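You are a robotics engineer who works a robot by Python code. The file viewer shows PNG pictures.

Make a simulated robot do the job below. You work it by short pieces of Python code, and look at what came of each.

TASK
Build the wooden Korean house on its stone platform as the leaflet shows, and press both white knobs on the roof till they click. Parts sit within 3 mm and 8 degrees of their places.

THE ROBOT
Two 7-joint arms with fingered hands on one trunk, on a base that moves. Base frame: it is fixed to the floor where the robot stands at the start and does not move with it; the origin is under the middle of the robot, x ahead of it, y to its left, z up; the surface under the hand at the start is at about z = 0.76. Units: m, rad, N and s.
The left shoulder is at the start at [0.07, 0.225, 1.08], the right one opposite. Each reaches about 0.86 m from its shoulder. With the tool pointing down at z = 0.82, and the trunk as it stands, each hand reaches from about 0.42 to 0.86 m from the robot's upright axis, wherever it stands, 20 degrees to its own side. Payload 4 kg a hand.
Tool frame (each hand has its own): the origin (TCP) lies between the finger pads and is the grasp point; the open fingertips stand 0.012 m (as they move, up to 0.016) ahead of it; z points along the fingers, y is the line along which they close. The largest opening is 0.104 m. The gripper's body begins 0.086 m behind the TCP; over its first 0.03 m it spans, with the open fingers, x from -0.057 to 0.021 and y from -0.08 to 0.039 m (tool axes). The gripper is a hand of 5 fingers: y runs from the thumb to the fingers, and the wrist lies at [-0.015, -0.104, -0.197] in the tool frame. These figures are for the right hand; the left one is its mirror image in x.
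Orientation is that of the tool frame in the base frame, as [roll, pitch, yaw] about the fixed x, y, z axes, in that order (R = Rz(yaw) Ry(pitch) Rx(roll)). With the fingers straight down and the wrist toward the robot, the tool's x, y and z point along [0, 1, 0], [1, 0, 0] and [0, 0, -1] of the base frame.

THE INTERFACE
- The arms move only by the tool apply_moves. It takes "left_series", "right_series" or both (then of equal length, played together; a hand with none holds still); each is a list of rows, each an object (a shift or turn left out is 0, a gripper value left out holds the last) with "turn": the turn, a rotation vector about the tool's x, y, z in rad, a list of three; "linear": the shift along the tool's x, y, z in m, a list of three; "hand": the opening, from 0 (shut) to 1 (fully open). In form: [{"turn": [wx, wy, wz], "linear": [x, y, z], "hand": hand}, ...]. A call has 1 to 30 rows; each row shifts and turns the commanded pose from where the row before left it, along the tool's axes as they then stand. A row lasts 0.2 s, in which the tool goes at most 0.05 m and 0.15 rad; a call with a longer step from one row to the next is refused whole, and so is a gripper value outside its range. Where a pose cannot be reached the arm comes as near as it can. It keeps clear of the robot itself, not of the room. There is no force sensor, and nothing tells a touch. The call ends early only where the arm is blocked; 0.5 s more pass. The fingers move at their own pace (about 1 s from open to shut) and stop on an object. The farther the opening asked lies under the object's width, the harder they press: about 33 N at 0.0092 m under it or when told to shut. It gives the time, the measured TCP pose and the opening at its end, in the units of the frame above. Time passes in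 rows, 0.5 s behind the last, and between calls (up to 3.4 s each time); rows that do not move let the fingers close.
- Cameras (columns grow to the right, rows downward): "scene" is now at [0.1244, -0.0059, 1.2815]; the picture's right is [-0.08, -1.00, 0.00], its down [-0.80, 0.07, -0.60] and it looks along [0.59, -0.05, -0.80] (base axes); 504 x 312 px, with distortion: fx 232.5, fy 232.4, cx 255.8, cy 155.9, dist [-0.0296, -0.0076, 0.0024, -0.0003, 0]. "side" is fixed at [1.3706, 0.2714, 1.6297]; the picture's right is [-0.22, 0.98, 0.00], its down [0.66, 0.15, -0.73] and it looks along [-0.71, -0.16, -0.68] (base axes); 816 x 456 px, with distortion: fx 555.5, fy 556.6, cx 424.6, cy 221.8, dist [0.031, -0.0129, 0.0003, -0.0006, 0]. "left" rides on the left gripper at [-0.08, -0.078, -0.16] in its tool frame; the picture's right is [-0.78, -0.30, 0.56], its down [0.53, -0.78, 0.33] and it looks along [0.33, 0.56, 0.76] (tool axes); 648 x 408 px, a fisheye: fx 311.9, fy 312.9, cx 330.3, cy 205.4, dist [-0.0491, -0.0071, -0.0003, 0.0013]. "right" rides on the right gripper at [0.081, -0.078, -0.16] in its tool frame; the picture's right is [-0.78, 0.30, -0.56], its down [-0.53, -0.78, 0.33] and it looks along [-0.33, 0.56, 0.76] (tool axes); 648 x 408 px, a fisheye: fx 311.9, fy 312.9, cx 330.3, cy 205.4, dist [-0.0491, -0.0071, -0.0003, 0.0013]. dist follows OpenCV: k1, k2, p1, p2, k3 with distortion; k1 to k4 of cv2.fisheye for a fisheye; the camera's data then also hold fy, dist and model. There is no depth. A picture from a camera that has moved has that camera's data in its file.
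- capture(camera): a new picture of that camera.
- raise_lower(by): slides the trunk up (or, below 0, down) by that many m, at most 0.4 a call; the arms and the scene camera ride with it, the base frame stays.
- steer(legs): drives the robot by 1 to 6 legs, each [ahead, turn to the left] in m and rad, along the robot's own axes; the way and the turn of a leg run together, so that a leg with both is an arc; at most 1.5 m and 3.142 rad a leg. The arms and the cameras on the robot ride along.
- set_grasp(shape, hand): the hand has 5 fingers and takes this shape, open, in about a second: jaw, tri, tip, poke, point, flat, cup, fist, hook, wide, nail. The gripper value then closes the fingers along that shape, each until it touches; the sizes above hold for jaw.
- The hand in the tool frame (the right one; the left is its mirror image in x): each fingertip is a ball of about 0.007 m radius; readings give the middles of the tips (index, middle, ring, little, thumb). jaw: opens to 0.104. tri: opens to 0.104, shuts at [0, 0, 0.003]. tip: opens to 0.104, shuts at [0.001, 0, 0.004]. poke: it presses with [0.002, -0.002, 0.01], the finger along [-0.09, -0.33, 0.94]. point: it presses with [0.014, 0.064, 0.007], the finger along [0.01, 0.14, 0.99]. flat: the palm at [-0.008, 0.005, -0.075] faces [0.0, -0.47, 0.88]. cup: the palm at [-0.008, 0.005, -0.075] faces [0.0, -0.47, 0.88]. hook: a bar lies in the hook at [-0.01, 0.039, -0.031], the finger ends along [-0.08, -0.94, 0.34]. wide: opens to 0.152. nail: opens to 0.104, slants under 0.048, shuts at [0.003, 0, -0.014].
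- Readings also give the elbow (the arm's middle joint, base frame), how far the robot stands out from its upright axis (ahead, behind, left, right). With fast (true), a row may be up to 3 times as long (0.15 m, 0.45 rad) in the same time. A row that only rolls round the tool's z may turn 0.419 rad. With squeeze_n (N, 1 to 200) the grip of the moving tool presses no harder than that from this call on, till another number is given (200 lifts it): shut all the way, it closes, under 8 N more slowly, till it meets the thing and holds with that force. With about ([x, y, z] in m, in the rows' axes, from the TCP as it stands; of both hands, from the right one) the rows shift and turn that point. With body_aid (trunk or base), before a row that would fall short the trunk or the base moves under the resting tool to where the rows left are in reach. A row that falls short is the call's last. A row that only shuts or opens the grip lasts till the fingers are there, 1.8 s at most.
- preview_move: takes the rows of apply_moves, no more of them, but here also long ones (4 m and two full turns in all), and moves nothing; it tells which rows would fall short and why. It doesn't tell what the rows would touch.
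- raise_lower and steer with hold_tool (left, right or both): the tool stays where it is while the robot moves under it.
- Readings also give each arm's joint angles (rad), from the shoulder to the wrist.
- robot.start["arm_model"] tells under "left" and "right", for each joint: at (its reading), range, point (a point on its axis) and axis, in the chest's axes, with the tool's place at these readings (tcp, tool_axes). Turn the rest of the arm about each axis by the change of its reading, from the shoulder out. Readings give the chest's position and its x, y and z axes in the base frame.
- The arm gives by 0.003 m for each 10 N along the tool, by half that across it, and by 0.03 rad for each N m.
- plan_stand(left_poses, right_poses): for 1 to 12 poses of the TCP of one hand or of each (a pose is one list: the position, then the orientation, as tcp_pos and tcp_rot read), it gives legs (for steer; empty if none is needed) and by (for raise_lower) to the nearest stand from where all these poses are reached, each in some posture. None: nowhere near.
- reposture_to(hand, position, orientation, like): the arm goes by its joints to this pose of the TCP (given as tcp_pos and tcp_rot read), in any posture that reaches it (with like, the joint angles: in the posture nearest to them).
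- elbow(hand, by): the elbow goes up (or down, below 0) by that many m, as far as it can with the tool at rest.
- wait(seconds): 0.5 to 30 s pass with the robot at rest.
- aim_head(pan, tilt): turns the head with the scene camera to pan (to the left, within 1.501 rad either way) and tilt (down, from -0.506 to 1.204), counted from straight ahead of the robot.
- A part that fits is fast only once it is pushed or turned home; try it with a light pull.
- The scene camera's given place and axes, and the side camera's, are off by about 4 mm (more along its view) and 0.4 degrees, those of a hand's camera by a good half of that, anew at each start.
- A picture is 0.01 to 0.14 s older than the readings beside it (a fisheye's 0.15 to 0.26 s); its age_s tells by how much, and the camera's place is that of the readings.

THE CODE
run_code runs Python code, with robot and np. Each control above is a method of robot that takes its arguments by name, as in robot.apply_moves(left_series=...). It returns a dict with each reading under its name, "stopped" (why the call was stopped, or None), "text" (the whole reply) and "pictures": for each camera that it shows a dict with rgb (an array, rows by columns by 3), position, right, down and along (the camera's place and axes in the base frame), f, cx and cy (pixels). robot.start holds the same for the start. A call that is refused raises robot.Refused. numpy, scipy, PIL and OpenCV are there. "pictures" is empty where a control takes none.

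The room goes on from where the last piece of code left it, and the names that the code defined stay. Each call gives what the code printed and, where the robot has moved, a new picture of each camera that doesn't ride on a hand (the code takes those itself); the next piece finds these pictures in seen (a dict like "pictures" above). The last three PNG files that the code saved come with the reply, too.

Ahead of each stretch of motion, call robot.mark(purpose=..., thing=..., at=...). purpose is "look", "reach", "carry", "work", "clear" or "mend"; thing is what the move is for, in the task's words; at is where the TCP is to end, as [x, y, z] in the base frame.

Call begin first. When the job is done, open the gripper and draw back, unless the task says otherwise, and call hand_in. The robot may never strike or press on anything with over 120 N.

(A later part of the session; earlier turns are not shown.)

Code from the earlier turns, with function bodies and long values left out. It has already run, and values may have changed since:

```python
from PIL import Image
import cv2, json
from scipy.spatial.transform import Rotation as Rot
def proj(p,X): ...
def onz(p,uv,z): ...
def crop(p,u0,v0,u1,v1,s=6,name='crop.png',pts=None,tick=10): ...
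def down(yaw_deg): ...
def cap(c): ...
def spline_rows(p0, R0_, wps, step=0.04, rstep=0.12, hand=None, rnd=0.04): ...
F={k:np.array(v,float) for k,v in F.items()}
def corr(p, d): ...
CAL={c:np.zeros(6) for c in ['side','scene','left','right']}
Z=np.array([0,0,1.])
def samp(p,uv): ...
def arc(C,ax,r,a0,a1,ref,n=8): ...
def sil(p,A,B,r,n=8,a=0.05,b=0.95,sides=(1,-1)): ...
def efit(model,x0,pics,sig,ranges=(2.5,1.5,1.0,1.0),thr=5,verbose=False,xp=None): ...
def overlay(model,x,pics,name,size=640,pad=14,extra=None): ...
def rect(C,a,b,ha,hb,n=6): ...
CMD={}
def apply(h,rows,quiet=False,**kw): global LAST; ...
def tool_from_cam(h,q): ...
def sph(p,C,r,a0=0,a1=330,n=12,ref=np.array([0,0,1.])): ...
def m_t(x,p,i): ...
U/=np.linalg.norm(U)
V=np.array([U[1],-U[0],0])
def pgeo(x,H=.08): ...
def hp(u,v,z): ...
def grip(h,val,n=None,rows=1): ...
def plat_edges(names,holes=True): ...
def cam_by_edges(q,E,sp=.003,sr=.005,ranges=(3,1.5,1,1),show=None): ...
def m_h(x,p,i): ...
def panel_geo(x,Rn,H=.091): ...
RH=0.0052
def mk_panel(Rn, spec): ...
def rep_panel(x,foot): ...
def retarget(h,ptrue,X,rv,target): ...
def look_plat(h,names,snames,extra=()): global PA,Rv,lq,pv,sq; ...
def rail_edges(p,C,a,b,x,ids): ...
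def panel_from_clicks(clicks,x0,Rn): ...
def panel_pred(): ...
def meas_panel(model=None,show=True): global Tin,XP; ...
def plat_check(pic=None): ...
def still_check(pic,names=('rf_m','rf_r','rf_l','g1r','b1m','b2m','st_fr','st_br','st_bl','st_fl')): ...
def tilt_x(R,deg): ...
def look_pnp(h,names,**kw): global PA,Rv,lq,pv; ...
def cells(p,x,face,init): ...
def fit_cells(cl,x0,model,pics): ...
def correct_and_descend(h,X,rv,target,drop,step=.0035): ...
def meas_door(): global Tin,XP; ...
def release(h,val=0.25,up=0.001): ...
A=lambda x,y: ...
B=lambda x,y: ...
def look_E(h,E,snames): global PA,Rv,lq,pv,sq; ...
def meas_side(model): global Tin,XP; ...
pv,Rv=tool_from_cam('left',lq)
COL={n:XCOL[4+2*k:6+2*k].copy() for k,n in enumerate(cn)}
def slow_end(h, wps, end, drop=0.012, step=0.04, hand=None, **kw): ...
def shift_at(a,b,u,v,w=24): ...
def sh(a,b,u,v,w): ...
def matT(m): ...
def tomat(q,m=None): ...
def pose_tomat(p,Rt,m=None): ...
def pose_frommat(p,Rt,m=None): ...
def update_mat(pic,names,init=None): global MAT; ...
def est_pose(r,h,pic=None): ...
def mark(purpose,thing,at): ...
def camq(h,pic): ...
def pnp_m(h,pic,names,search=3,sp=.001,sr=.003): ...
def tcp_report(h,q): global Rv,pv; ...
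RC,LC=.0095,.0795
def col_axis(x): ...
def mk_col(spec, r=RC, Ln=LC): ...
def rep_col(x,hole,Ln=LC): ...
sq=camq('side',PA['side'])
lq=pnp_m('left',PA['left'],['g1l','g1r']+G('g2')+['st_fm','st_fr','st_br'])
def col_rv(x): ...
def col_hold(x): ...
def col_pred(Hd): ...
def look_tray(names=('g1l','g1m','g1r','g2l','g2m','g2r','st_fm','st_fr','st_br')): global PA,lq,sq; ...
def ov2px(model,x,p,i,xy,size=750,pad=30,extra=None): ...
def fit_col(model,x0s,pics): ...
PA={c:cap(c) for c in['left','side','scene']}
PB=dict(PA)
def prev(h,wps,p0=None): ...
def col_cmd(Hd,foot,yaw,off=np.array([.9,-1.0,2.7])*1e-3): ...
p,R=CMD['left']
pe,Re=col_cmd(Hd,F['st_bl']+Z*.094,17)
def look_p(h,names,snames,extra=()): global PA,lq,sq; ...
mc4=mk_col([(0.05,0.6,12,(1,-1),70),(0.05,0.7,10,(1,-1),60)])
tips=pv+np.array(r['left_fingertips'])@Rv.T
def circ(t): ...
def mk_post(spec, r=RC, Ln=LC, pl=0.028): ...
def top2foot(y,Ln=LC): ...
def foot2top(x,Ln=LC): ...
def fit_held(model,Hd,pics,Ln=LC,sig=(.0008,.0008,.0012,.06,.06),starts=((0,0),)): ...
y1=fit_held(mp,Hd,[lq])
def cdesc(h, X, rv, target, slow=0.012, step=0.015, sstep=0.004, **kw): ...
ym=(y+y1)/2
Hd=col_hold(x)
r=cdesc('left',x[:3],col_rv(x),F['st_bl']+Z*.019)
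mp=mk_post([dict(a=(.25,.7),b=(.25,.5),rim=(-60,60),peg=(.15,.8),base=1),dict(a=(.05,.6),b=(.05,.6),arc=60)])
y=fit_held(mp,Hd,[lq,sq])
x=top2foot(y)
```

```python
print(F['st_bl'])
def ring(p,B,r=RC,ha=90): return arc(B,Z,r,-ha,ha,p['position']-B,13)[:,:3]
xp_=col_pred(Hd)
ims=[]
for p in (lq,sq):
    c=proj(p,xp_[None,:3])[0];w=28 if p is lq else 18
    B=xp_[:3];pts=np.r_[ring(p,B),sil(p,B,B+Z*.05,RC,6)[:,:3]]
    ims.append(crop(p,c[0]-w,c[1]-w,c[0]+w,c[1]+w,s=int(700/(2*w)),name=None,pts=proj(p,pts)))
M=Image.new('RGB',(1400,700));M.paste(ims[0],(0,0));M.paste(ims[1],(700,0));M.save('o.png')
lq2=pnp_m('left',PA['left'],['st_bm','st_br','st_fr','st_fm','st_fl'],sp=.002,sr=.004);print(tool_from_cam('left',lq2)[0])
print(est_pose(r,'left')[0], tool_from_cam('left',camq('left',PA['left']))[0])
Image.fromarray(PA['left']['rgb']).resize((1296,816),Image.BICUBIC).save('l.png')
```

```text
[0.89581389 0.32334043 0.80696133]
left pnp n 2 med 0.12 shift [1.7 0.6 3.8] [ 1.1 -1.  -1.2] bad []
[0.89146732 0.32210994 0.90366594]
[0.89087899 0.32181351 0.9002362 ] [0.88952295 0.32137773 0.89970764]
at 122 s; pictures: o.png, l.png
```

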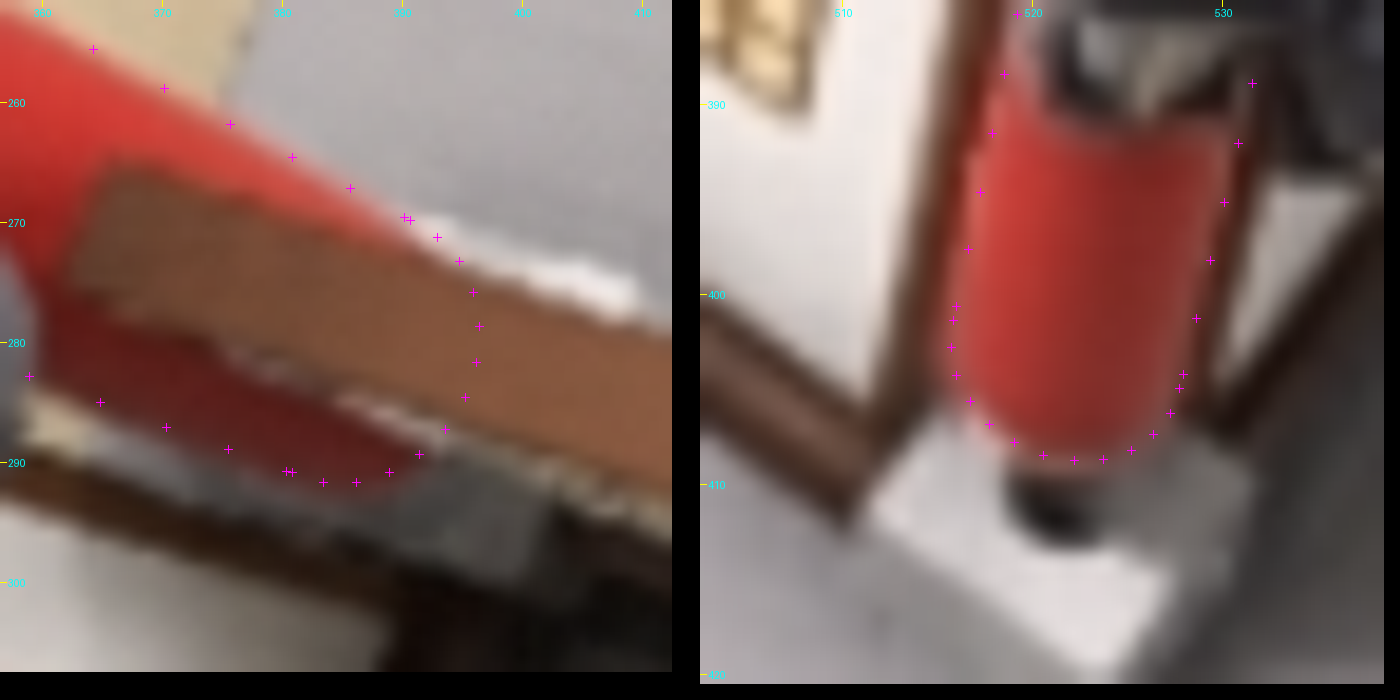

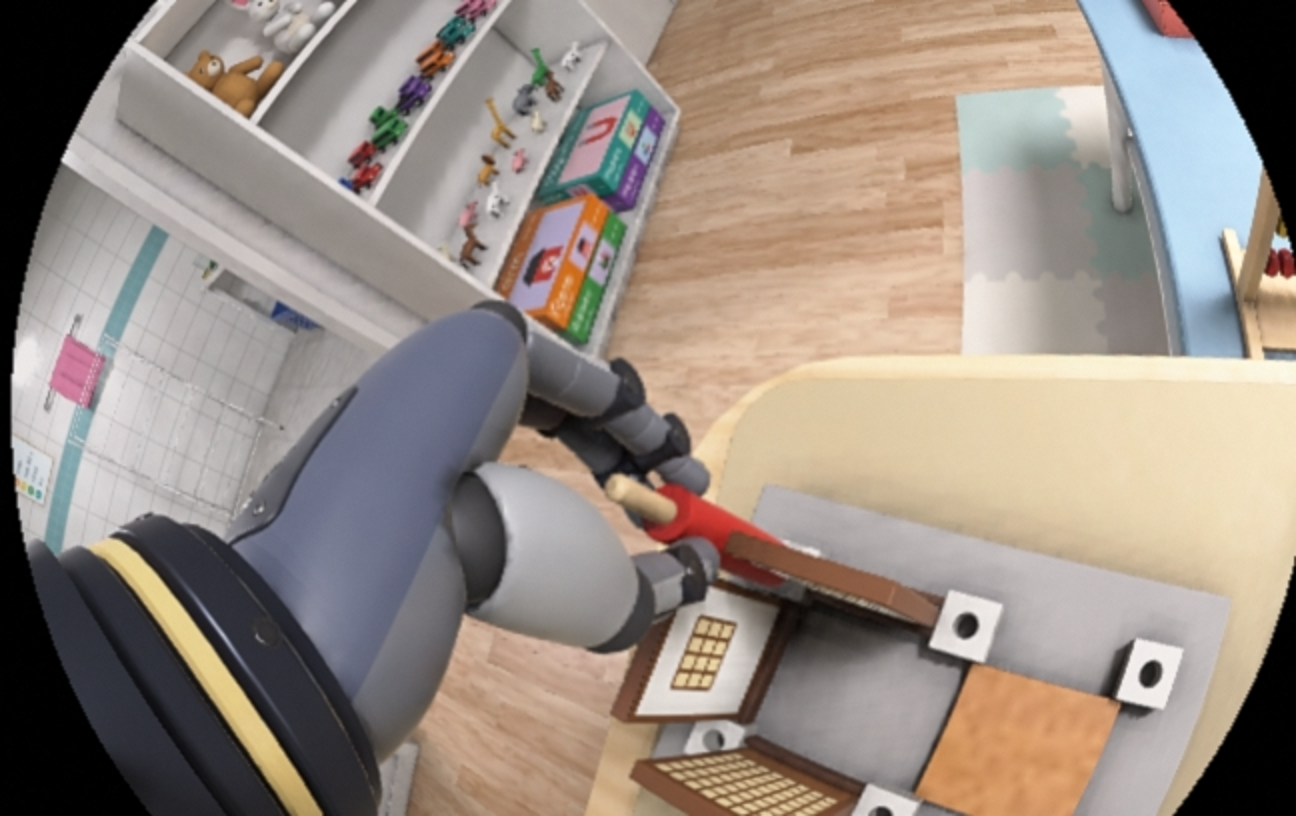

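```python
x=0.7*top2foot(y)+0.3*xp_;Hd=col_hold(x);PL0=PA['left']
r=cdesc('left',x[:3],col_rv(x),F['st_bl']+Z*.015,sstep=.002)
look_p('left',['st_bm','st_br'],['st_bm','st_br','st_fr','st_fm'])
print('reading',est_pose(r,'left')[0].round(4))
y=fit_held(mp,Hd,[lq,sq],sig=(.0005,.0005,.0008,.015,.015));x=top2foot(y);rep_col(x,F['st_bl'])
rep_col(col_pred(Hd),F['st_bl'])
def zoom2(B,name='o.png',r_=RC,w0=28,w1=18,ha=90):
    ims=[]
    for p in (lq,sq):
        c=proj(p,B[None])[0];w=w0 if p is lq else w1
        pts=np.r_[ring(p,B,r_,ha),sil(p,B,B+Z*.05,r_,6)[:,:3]]
        ims.append(crop(p,c[0]-w,c[1]-w,c[0]+w,c[1]+w,s=int(700/(2*w)),name=None,pts=proj(p,pts)))
    M=Image.new('RGB',(1400,700));M.paste(ims[0],(0,0));M.paste(ims[1],(700,0));M.save(name)
zoom2(np.r_[F['st_bl'][:2],x[2]])
```

```text
t 123.2 cmd [0.8915 0.3239 0.8935] dev(mm) [ 1.5 -1.4  2.6] rot(mrad) [-8.  4.  5.] open 0.0100 stopped None q [0.39, 0.68, 0.46, 1.02, 0.26, -0.98, 0.17]
left cam shift [ 1.  -0.3  0.2] turn [-0.9 -0.4 -2.6] [(0.1, 56, 56)]
side cam shift [-0.1 -1.1  0.3] turn [ 0.6  0.  -0.2] [(0.1, 110, 112)]
tcp [0.8928 0.3229 0.8962] minus cmd (mm) [ 1.3 -1.   2.7] [-9.   1.3  3.3]
reading [0.893  0.3225 0.8961]
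[(0.22, 45, 50), (0.18, 27, 33)] sd [0.1 0.2 0.3 3.  4.1]
foot [0.8958 0.3219 0.8212] peg tip off U,V (mm) -1.37 0.8 tip above hole 4.2 tilt U,V deg [ 0.32 -0.81] top in tool [-0.8  2.4 -4.2]
foot [0.8959 0.3228 0.8208] peg tip off U,V (mm) -0.47 0.4 tip above hole 3.8 tilt U,V deg [ 0.12 -0.1 ] top in tool [-0.9  3.3 -3.8]
at 123 s; pictures: scene, side, o.png
```

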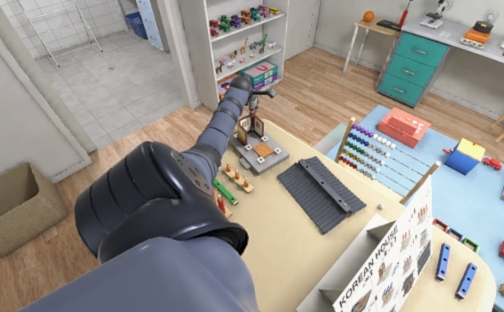

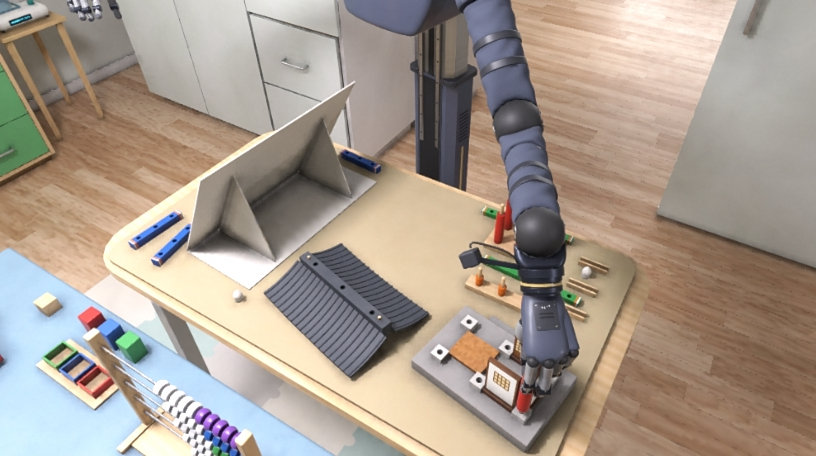

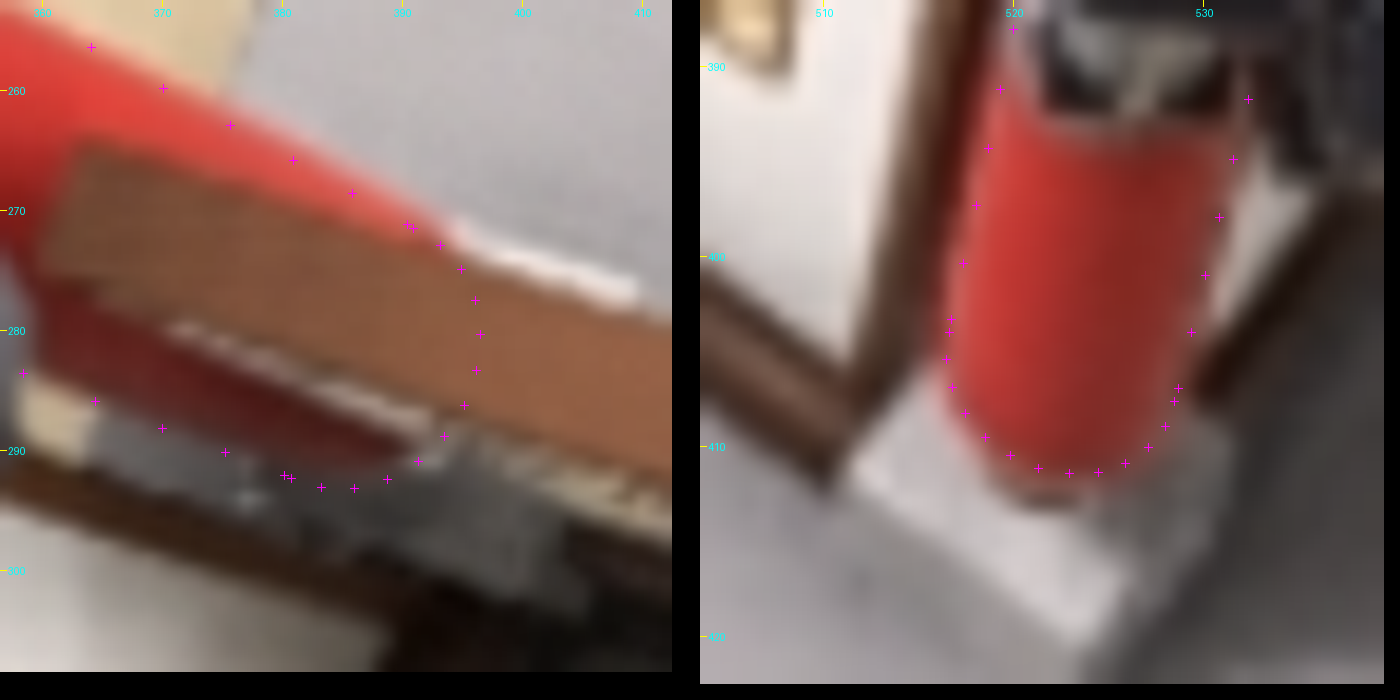

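```python
Hd=col_hold(x);p,R=CMD['left']
p1=p+np.array([-.0003,.0009,-.001]);p2=p1-Z*.008
r=apply('left',spline_rows(p,R,[(p1,R)],step=.003,rnd=0)+spline_rows(p1,R,[(p2,R)],step=.0027,rnd=0))
look_p('left',['st_bm','st_br'],['st_bm','st_br','st_fr','st_fm'])
print('reading',est_pose(r,'left')[0].round(4),r['left_fingertips'])
y=fit_held(mp,Hd,[lq,sq],sig=(.0005,.0005,.0015,.03,.03));x=top2foot(y);rep_col(x,F['st_bl'])
overlay(mp,y,[lq,sq],'o.png',size=700,pad=30,extra=np.r_[rect(F['st_bl'],U,V,.012,.012,4)[:,:3]])
```

```text
t 124.3 cmd [0.8912 0.3248 0.8845] dev(mm) [ 1.1 -0.2  2.6] rot(mrad) [-8.  4.  5.] open 0.0100 stopped None q [0.39, 0.67, 0.46, 0.99, 0.26, -0.96, 0.16]
left cam shift [-0.4  0.5 -1.9] turn [-0.2  0.6 -1.4] [(0.09, 56, 56)]
side cam shift [ 0.1 -0.4  0.3] turn [-0.5  0.5 -0.4] [(0.1, 109, 112)]
tcp [0.8928 0.3237 0.8858] minus cmd (mm) [ 1.6 -1.1  1.3] [-9.6  3.3  2.3]
reading [0.8924 0.3246 0.8871] [[-0.0084, 0.0142, 0.0041], [0.0097, 0.0124, 0.004], [0.0251, -0.0052, -0.0662], [0.0372, -0.0049, -0.072], [-0.0008, -0.012, 0.003]]
[(0.21, 43, 50), (0.3, 32, 33)] sd [0.2 0.2 0.4 3.3 4.6]
foot [0.8955 0.3227 0.8112] peg tip off U,V (mm) -0.79 0.13 tip above hole -5.8 tilt U,V deg [ 0.26 -0.64] top in tool [-1.   2.2 -4.7]
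at 126 s; pictures: scene, side, o.png
```

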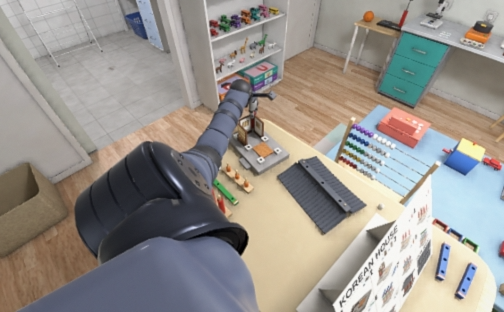

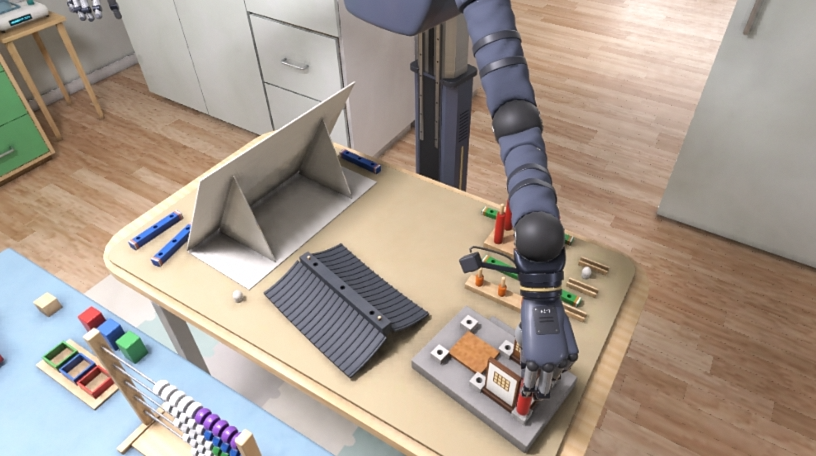

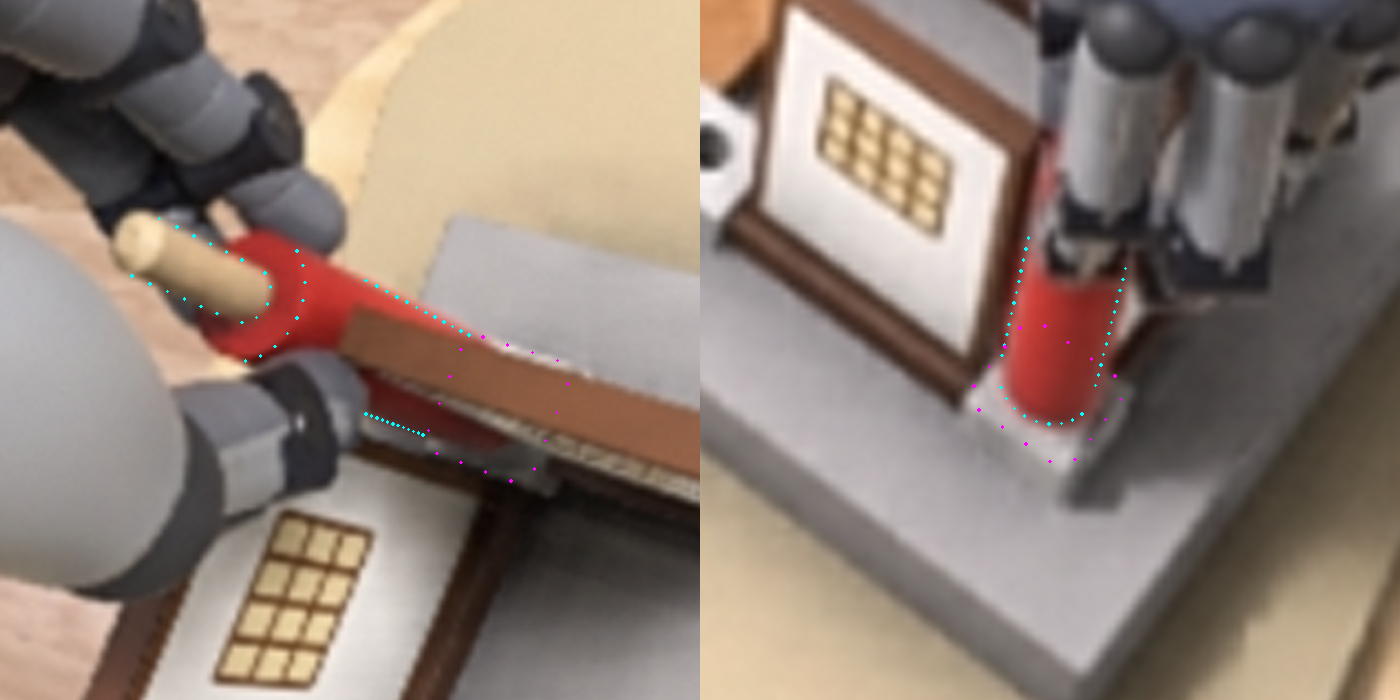

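```python
Hd=col_hold(x);p,R=CMD['left']
p2=p-Z*.0055
r=apply('left',spline_rows(p,R,[(p2,R)],step=.0028,rnd=0))
look_p('left',['st_bm','st_br'],['st_bm','st_br','st_fr','st_fm'])
print('reading',est_pose(r,'left')[0].round(4),r['left_fingertips'])
y=fit_held(mp,Hd,[lq,sq],sig=(.0005,.0005,.0015,.03,.03));x=top2foot(y);rep_col(x,F['st_bl'])
overlay(mp,y,[lq,sq],'o.png',size=700,pad=30,extra=np.r_[rect(F['st_bl'],U,V,.012,.012,4)[:,:3]])
```

```text
t 130.2 cmd [0.8912 0.3248 0.879 ] dev(mm) [0.7 0.5 3.7] rot(mrad) [-8.  2.  4.] open 0.0104 stopped None q [0.39, 0.67, 0.46, 0.98, 0.26, -0.94, 0.16]
left cam shift [-1.   0.2 -0.4] turn [ 0.4  0.8 -0.3] [(0.1, 56, 56)]
side cam shift [-1.5 -1.3 -0.7] turn [ 0.4  0.6 -0.2] [(0.1, 111, 112)]
tcp [0.8914 0.3232 0.882 ] minus cmd (mm) [ 0.2 -1.6  3. ] [-8.3  0.3  2.3]
reading [0.8919 0.3253 0.8827] [[-0.0084, 0.0142, 0.0041], [0.0097, 0.0124, 0.004], [0.0251, -0.0052, -0.0662], [0.0372, -0.0049, -0.072], [-0.0008, -0.012, 0.003]]
[(0.19, 43, 50), (0.39, 32, 33)] sd [0.1 0.2 0.4 3.2 4.2]
foot [0.8946 0.3229 0.8076] peg tip off U,V (mm) -0.88 -0.69 tip above hole -9.3 tilt U,V deg [-0.52 -0.77] top in tool [-1.1  2.1 -5. ]
at 131 s; pictures: scene, side, o.png
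```

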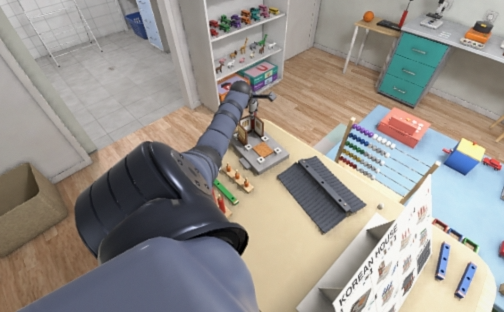

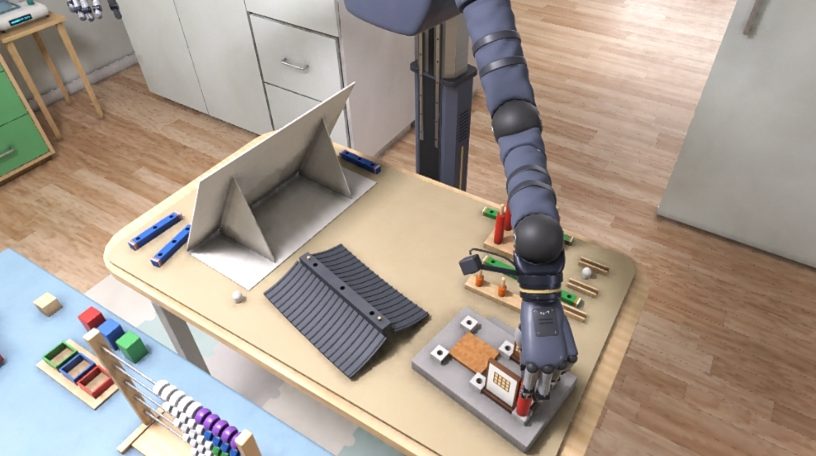

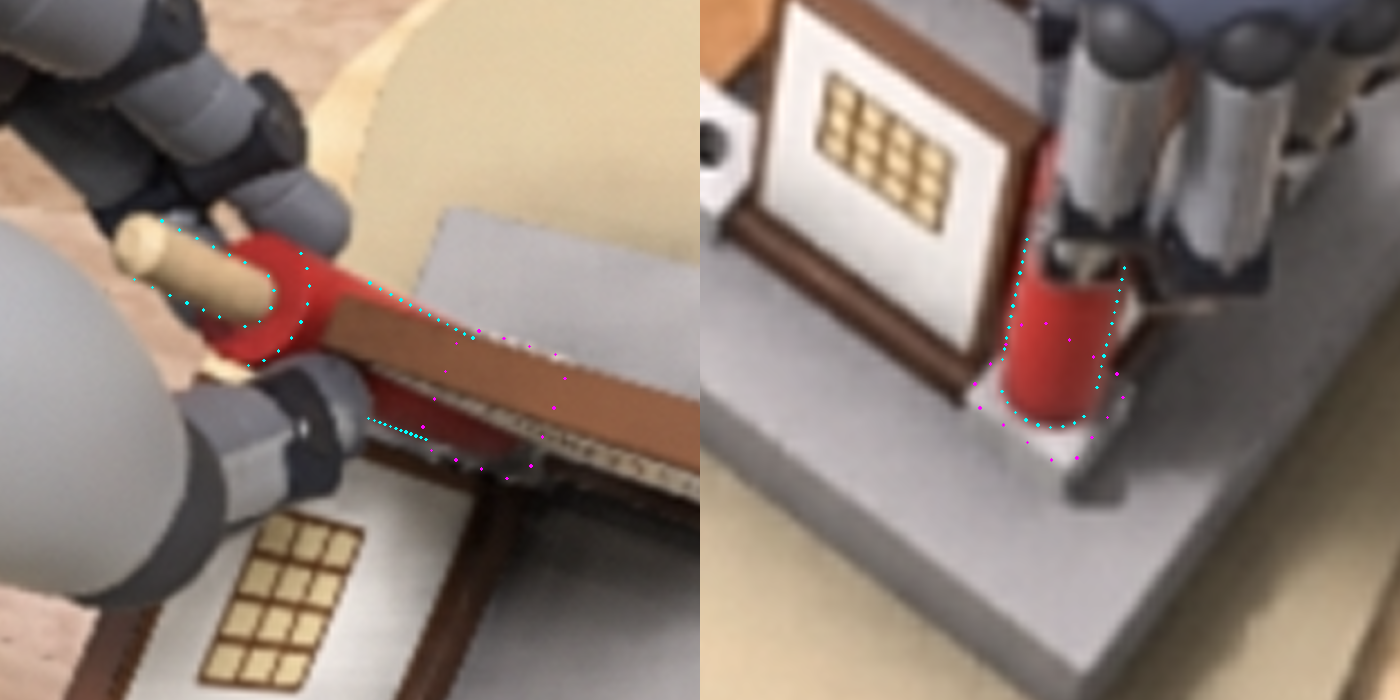

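```python
p,R=CMD['left']
mark('clear','red post, back left',p+Z*.055)
release('left',.26)
p,R=CMD['left']
r=apply('left',spline_rows(p,R,[(p+Z*.055,R)],step=.02,rnd=0))
PA={c:cap(c) for c in['left','side']}
print([k for k in F])
MN=['st_fm','st_fr','st_br','st_bm','g1l','g1m','g1r','g2l','g2r','rf_l','rf_m','rf_r']
update_mat(PA['side'],MN)
look_p('left',['st_bm','st_br','st_fr','st_fm'],['st_bm','st_br','st_fr','st_fm'])
y0=np.r_[F['st_bl']+Z*LC,0,0]
y=efit(mp,y0,[lq,sq],(.002,.002,.002,.03,.03),ranges=(3,2,1,1));print(efit.rms);rep_col(top2foot(y),F['st_bl'])
overlay(mp,y,[lq,sq],'o.png',size=700,pad=40)
```

```text
t 132.9 cmd [0.8912 0.3248 0.88  ] dev(mm) [ 1.4 -0.1  2.7] rot(mrad) [-8.  4.  4.] open 0.0238 stopped None q [0.39, 0.67, 0.46, 0.98, 0.26, -0.94, 0.16]
t 134.0 cmd [0.8912 0.3248 0.935 ] dev(mm) [ 1.  -0.2  3.1] rot(mrad) [-7.  2.  3.] open 0.0258 stopped None q [0.4, 0.71, 0.47, 1.11, 0.27, -1.1, 0.18]
['st_fl', 'st_fm', 'st_fr', 'st_bl', 'st_bm', 'st_br', 'g1r', 'g1m', 'g1l', 'g2r', 'g2m', 'g2l', 'rf_m', 'rf_r', 'rf_l', 'b1a', 'b1m', 'b1b', 'b2a', 'b2m', 'b2b', 'b3a', 'b3m', 'b3b', 'g3a', 'g3m', 'g3b']
mat [4.6 0.5 3.6] n 9 off {}
left cam shift [  1.2   0.5 -10.3] turn [ 0.8 -1.5 -0.4] [(0.1, 71, 112)]
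side cam shift [-0.3 -0.6 -0.2] turn [ 0.2 -0.2 -0. ] [(0.1, 110, 112)]
tcp [0.8909 0.3238 0.9273] minus cmd (mm) [ 1.4 -0.5 -7.7] [-8.8  0.9  3.6]
[(0.2, 46, 50), (0.49, 33, 33)]
foot [0.8947 0.3233 0.807 ] peg tip off U,V (mm) -0.63 -0.98 tip above hole -9.9 tilt U,V deg [0.58 0.22] top in tool [-0.6  1.1 41. ]
at 134 s; pictures: scene, side, o.png
```

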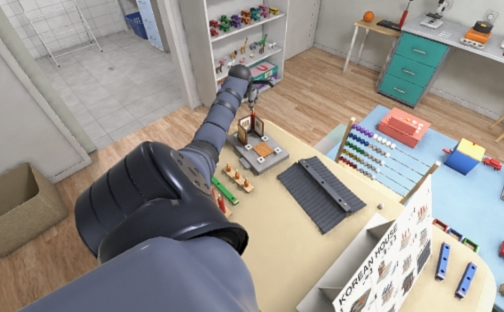

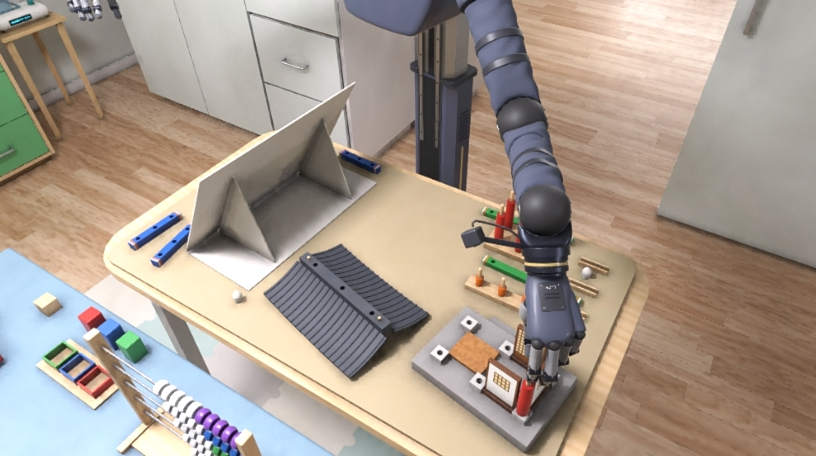

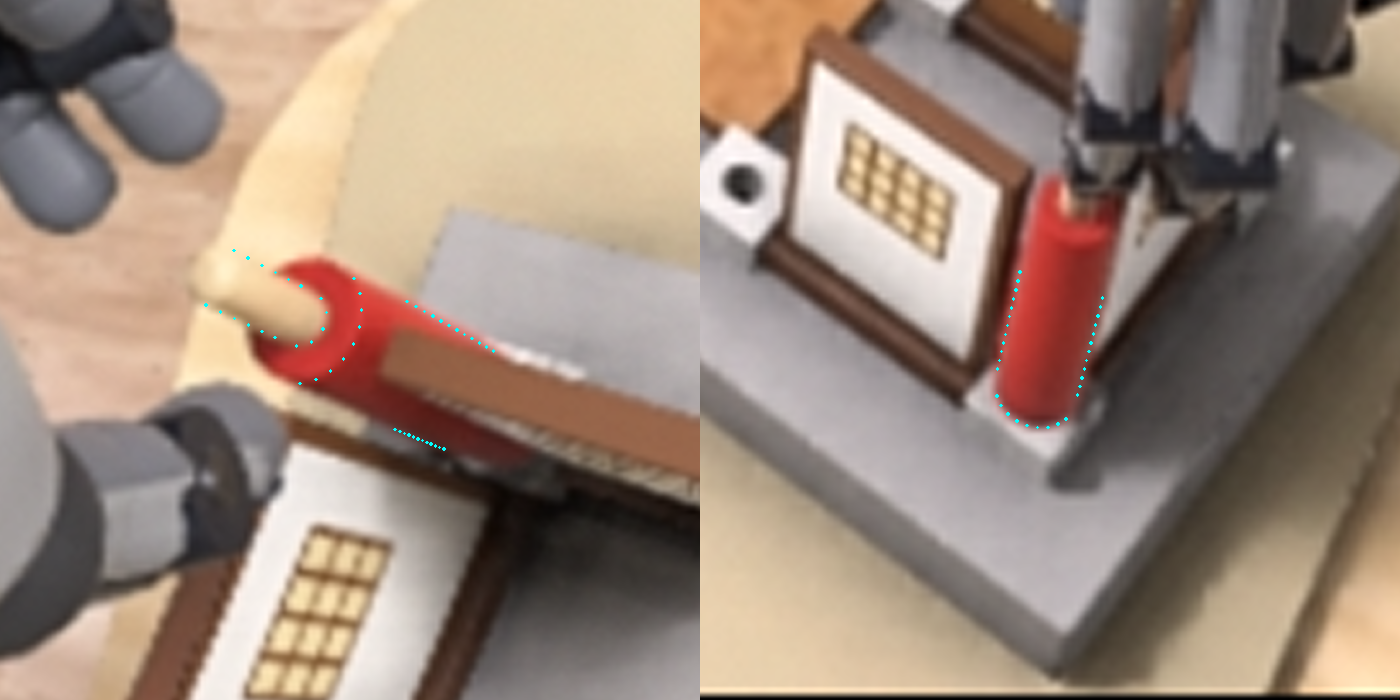

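```python
S0=robot.start['pictures']['side'];Sn=cap('side');Sb=PB['side']
pts={'stand tip top':(352,88),'stand base right':(366,182),'stand base front':(250,282),'stand left':(192,245),'b1':(155,230),'b3':(362,161),'knob1':(238,296),'roof':(342,287),'plat':(440,352),'table corner':(112,256),'table r':(640,280),'mat corner':(630,262),'holder':(585,288)}
for n,(u,v) in pts.items():
    print(n,'vs start',shift_at(S0['rgb'],Sn['rgb'],u,v,14),'vs t107',shift_at(Sb['rgb'],Sn['rgb'],u,v,14))
M=np.concatenate([S0['rgb'][70:310,90:400],Sn['rgb'][70:310,90:400]],1);Image.fromarray(M).resize((1860,720),Image.BICUBIC).save('o.png')
```

```text
stand tip top vs start ([0.6000000238418579, 6.409999847412109], 0.715) vs t107 ([0.12999999523162842, 1.0399999618530273], 0.971)
stand base right vs start ([2.0199999809265137, 5.28000020980835], 0.908) vs t107 ([0.33000001311302185, 0.8199999928474426], 0.967)
stand base front vs start ([-3.7200000286102295, 6.25], 0.828) vs t107 ([-0.5199999809265137, 1.2000000476837158], 0.655)
stand left vs start ([-2.950000047683716, 4.690000057220459], 0.991) vs t107 ([-0.6200000047683716, 0.8600000143051147], 0.99)
b1 vs start ([-1.2200000286102295, 2.3499999046325684], 0.973) vs t107 ([-0.10999999940395355, 0.44999998807907104], 0.967)
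b3 vs start ([-0.7799999713897705, 2.6600000858306885], 0.945) vs t107 ([-0.1599999964237213, 0.4000000059604645], 0.985)
knob1 vs start ([-0.8100000023841858, 2.190000057220459], 0.914) vs t107 ([-0.3199999928474426, 0.8199999928474426], 0.864)
roof vs start ([-0.4300000071525574, 1.8600000143051147], 0.91) vs t107 ([-0.11999999731779099, 0.6000000238418579], 0.976)
plat vs start ([0.20999999344348907, 2.0999999046325684], 0.981) vs t107 ([0.05000000074505806, 0.6600000262260437], 0.995)
table corner vs start ([-0.6299999952316284, 2.450000047683716], 0.913) vs t107 ([-0.27000001072883606, 0.5400000214576721], 0.937)
table r vs start ([0.4000000059604645, 1.0099999904632568], 0.698) vs t107 ([0.27000001072883606, 0.6800000071525574], 0.686)
mat corner vs start ([1.2200000286102295, -1.7000000476837158], 0.325) vs t107 None
holder vs start None vs t107 ([0.3700000047683716, 0.23000000417232513], 0.813)
at 134 s; pictures: o.png
```

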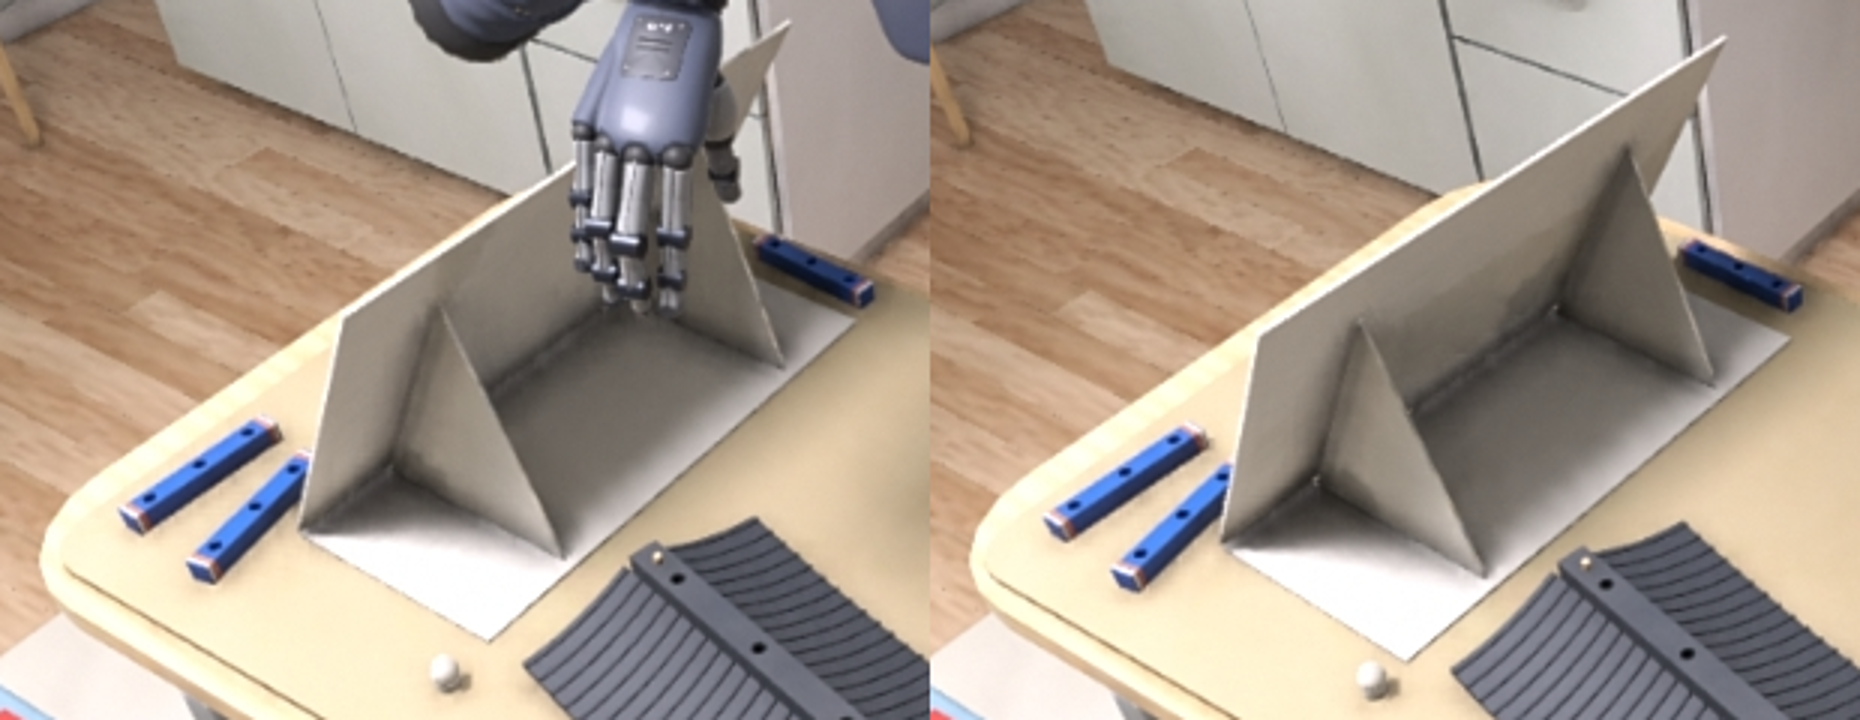

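```python
def edge_shift(A,B,p0,p1,rg=5):
    p0=np.array(p0,float);p1=np.array(p1,float);t=(p1-p0)/np.linalg.norm(p1-p0);n=np.array([-t[1],t[0]])
    s=np.linspace(0,1,60)[:,None,None];d=np.arange(-rg,rg+.01,.05)[None,:,None]
    uv=p0+(p1-p0)*s+n*d;o=[]
    for P_ in (A,B):
        I=samp(P_,uv).mean(0);g=np.linalg.norm(I[20:]-I[:-20],axis=1);o.append(d.ravel()[10:-10][g.argmax()])
    return np.round(o,2)
for n,(u,v) in {'cab handle':(293,64),'door handle':(753,18),'abacus':(160,388),'blocks':(112,335),'green drawer':(10,150),'blue cube':(47,303)}.items():
    print(n,shift_at(S0['rgb'],Sn['rgb'],u,v,9))
im=np.zeros_like(Sn['rgb']);g0=cv2.cvtColor(S0['rgb'],cv2.COLOR_RGB2GRAY);g1=cv2.cvtColor(Sn['rgb'],cv2.COLOR_RGB2GRAY)
im[...,0]=g0;im[...,1]=g1;im[...,2]=g1
Image.fromarray(im).resize((1632,912),Image.BICUBIC).save('o.png')
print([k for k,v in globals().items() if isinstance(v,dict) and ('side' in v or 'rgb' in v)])
```

```text
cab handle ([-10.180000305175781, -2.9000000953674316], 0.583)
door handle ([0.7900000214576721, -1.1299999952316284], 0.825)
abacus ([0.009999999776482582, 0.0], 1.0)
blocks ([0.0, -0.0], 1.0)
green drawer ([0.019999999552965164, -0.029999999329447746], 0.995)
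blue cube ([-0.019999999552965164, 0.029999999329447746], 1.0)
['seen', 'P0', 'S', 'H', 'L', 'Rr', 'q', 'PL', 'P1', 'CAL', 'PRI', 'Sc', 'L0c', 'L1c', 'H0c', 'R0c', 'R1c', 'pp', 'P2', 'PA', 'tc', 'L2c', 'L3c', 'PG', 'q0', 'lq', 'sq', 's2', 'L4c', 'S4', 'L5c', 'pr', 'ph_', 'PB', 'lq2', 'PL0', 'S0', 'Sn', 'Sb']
at 134 s; pictures: o.png
```

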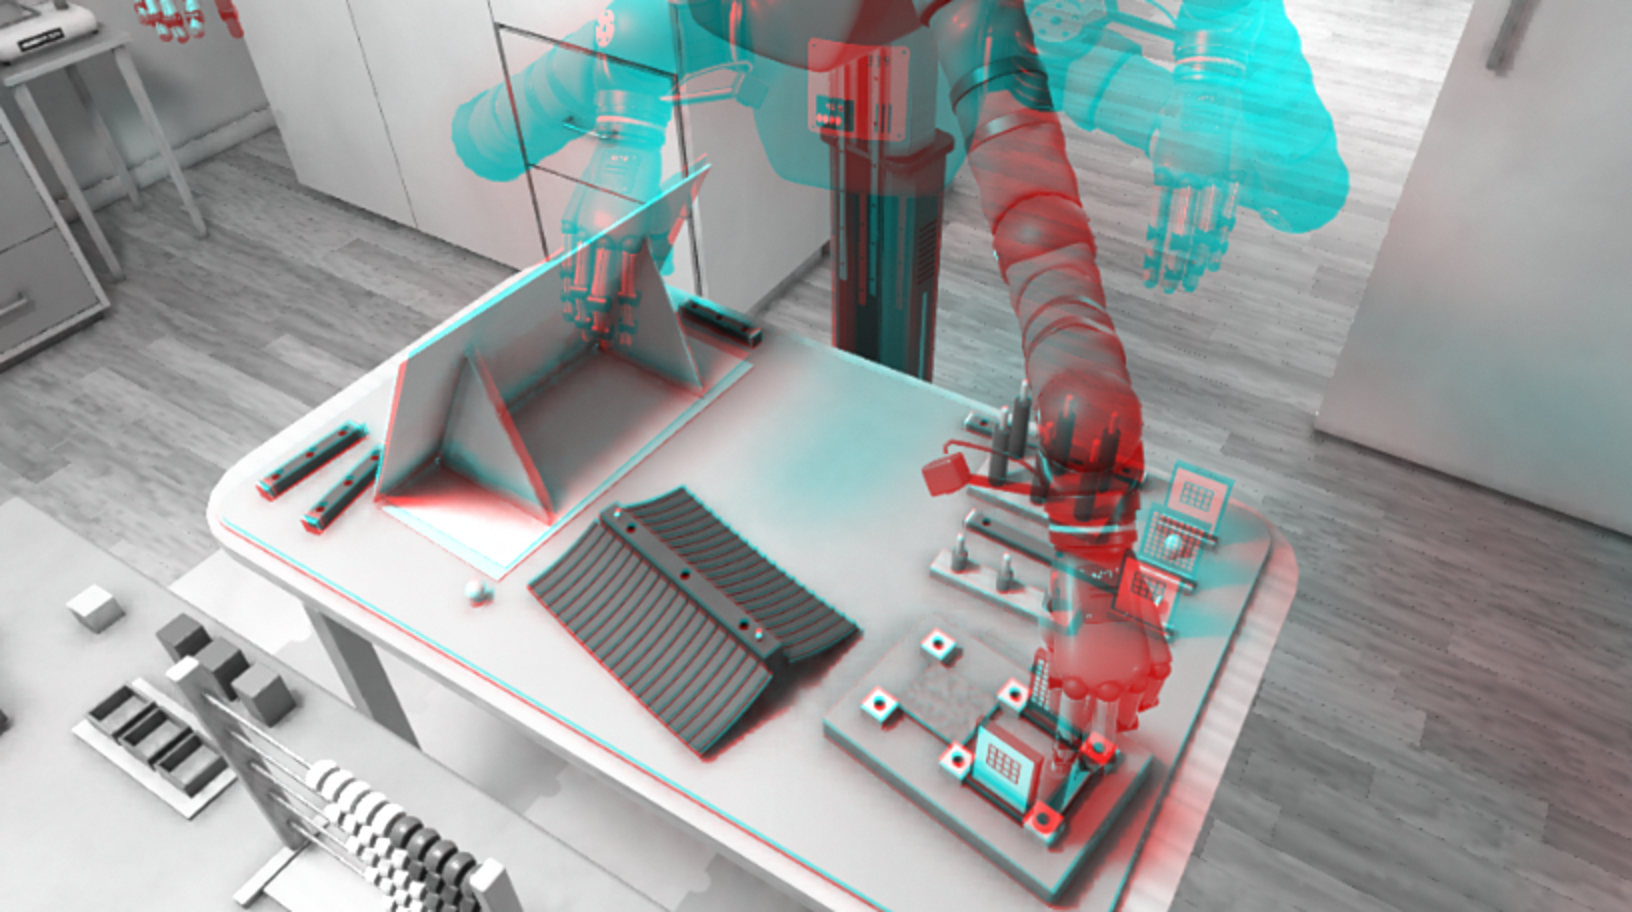

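```python
def shots(h,extra=()):
    cap('side');o={'side':cap('side')};o[h]=cap(h)
    for c in extra:o[c]=cap(c)
    return o
def look_p(h,names,snames,extra=(),quiet=False):
    global PA,lq,sq
    PA=shots(h,extra)
    lq=cam_by_edges(camq(h,PA[h]),plat_edges(names));print(h,cam_by_edges.info,'age',PA[h].get('age_s'))
    sq=cam_by_edges(camq('side',PA['side']),plat_edges(snames));print('side',cam_by_edges.info)
    tcp_report(h,lq)
SREF=Sn
def stand_shift(pic):
    q=corr(S0,CAL['side']);o=[]
    for (u,v),s0,z in (((250,284),(-3.72,6.25),.768),((192,247),(-2.95,4.69),.768),((368,184),(2.02,5.28),.768)):
        s=shift_at(SREF['rgb'],pic['rgb'],u,v,12)
        if s is None or s[1]<.85: continue
        a=onz(q,np.array([u-s0[0],v-s0[1]]),z);b=onz(q,np.array([u+s[0][0],v+s[0][1]]),z);o.append(((b-a).ravel()[:2]*1000).round(1).tolist())
    print('stand moved (mm)',o)
stand_shift(Sn)
print(COL)
OFFT=np.array([.9,-1.0,2.7])*1e-3
def post_pose(xy,yaw,ztop=.8608,depth=.004):
    R=down(yaw);return np.r_[xy[:2],ztop-depth]-R@np.array([-.0006,.0022,0])-OFFT,R
p,R=CMD['left'];pg,Rg=post_pose(COL['c_far_m'] if 'c_far_m' in COL else COL['far_m'],12)
mark('reach','red post, back middle',pg)
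r=slow_end('left',[(np.r_[pg[:2],.935]+[.04,0,0],Rg),(np.r_[pg[:2],.905],Rg)],(pg,Rg),drop=.015,hand=.36)
def look_t(names):
    global PA,lq,sq
    PA=shots('left');sq=camq('side',PA['side']);lq=pnp_m('left',PA['left'],list(names));tcp_report('left',lq)
look_t(['g1l','g1m','g1r','g2l','g2m','g2r','st_fm','st_fr','st_br'])
xy=COL['c_far_m'] if 'c_far_m' in COL else COL['far_m']
mpt=mk_post([dict(a=(.05,.7),b=(.05,.5),arc=70,rim=(-60,60),peg=(.15,.8),base=1),dict(a=(.05,.6),b=(.05,.6),arc=60)])
y=efit(mpt,np.r_[xy[:2],.8608,0,0],[lq,sq],(.002,.002,.001,.01,.01),ranges=(3,2,1,1));print(efit.rms,y.round(4));print('top in tool',(Rv.T@(y[:3]-pv)*1000).round(1))
overlay(mpt,y,[lq,sq],'o.png',size=700,pad=45)
```

```text
stand moved (mm) [[17.3, 0.1], [14.5, 1.2], [19.1, 11.1]]
{'c_far_r': array([0.49312608, 0.23837943]), 'c_far_m': array([0.50909519, 0.28571404]), 'c_far_l': array([0.52501585, 0.33321758]), 'c_near_r': array([0.44563213, 0.25433244]), 'c_near_m': array([0.46165908, 0.30176171]), 'c_near_l': array([0.47765024, 0.3491518 ])}
t 137.4 cmd [0.5059 0.2868 0.8541] dev(mm) [ 1.1 -1.7  2.7] rot(mrad) [-2.  4.  2.] open 0.0345 stopped None q [-0.77, 0.06, 0.8, 2.24, 0.43, -1.03, 0.21]
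left pnp n 7 med 0.26 shift [-0.4  0.9  1.3] [1.2 1.7 2.2] bad ['g1m', 'g2r']
tcp [0.5072 0.2846 0.8566] minus cmd (mm) [ 1.3 -2.2  2.5] [-3.2  3.9  1.4]
[(0.2, 52, 59), (0.1, 32, 33)] [0.5092 0.2863 0.8609 0.0036 0.0087]
top in tool [ 1.2  2.3 -4.3]
at 137 s; pictures: scene, side, o.png
```

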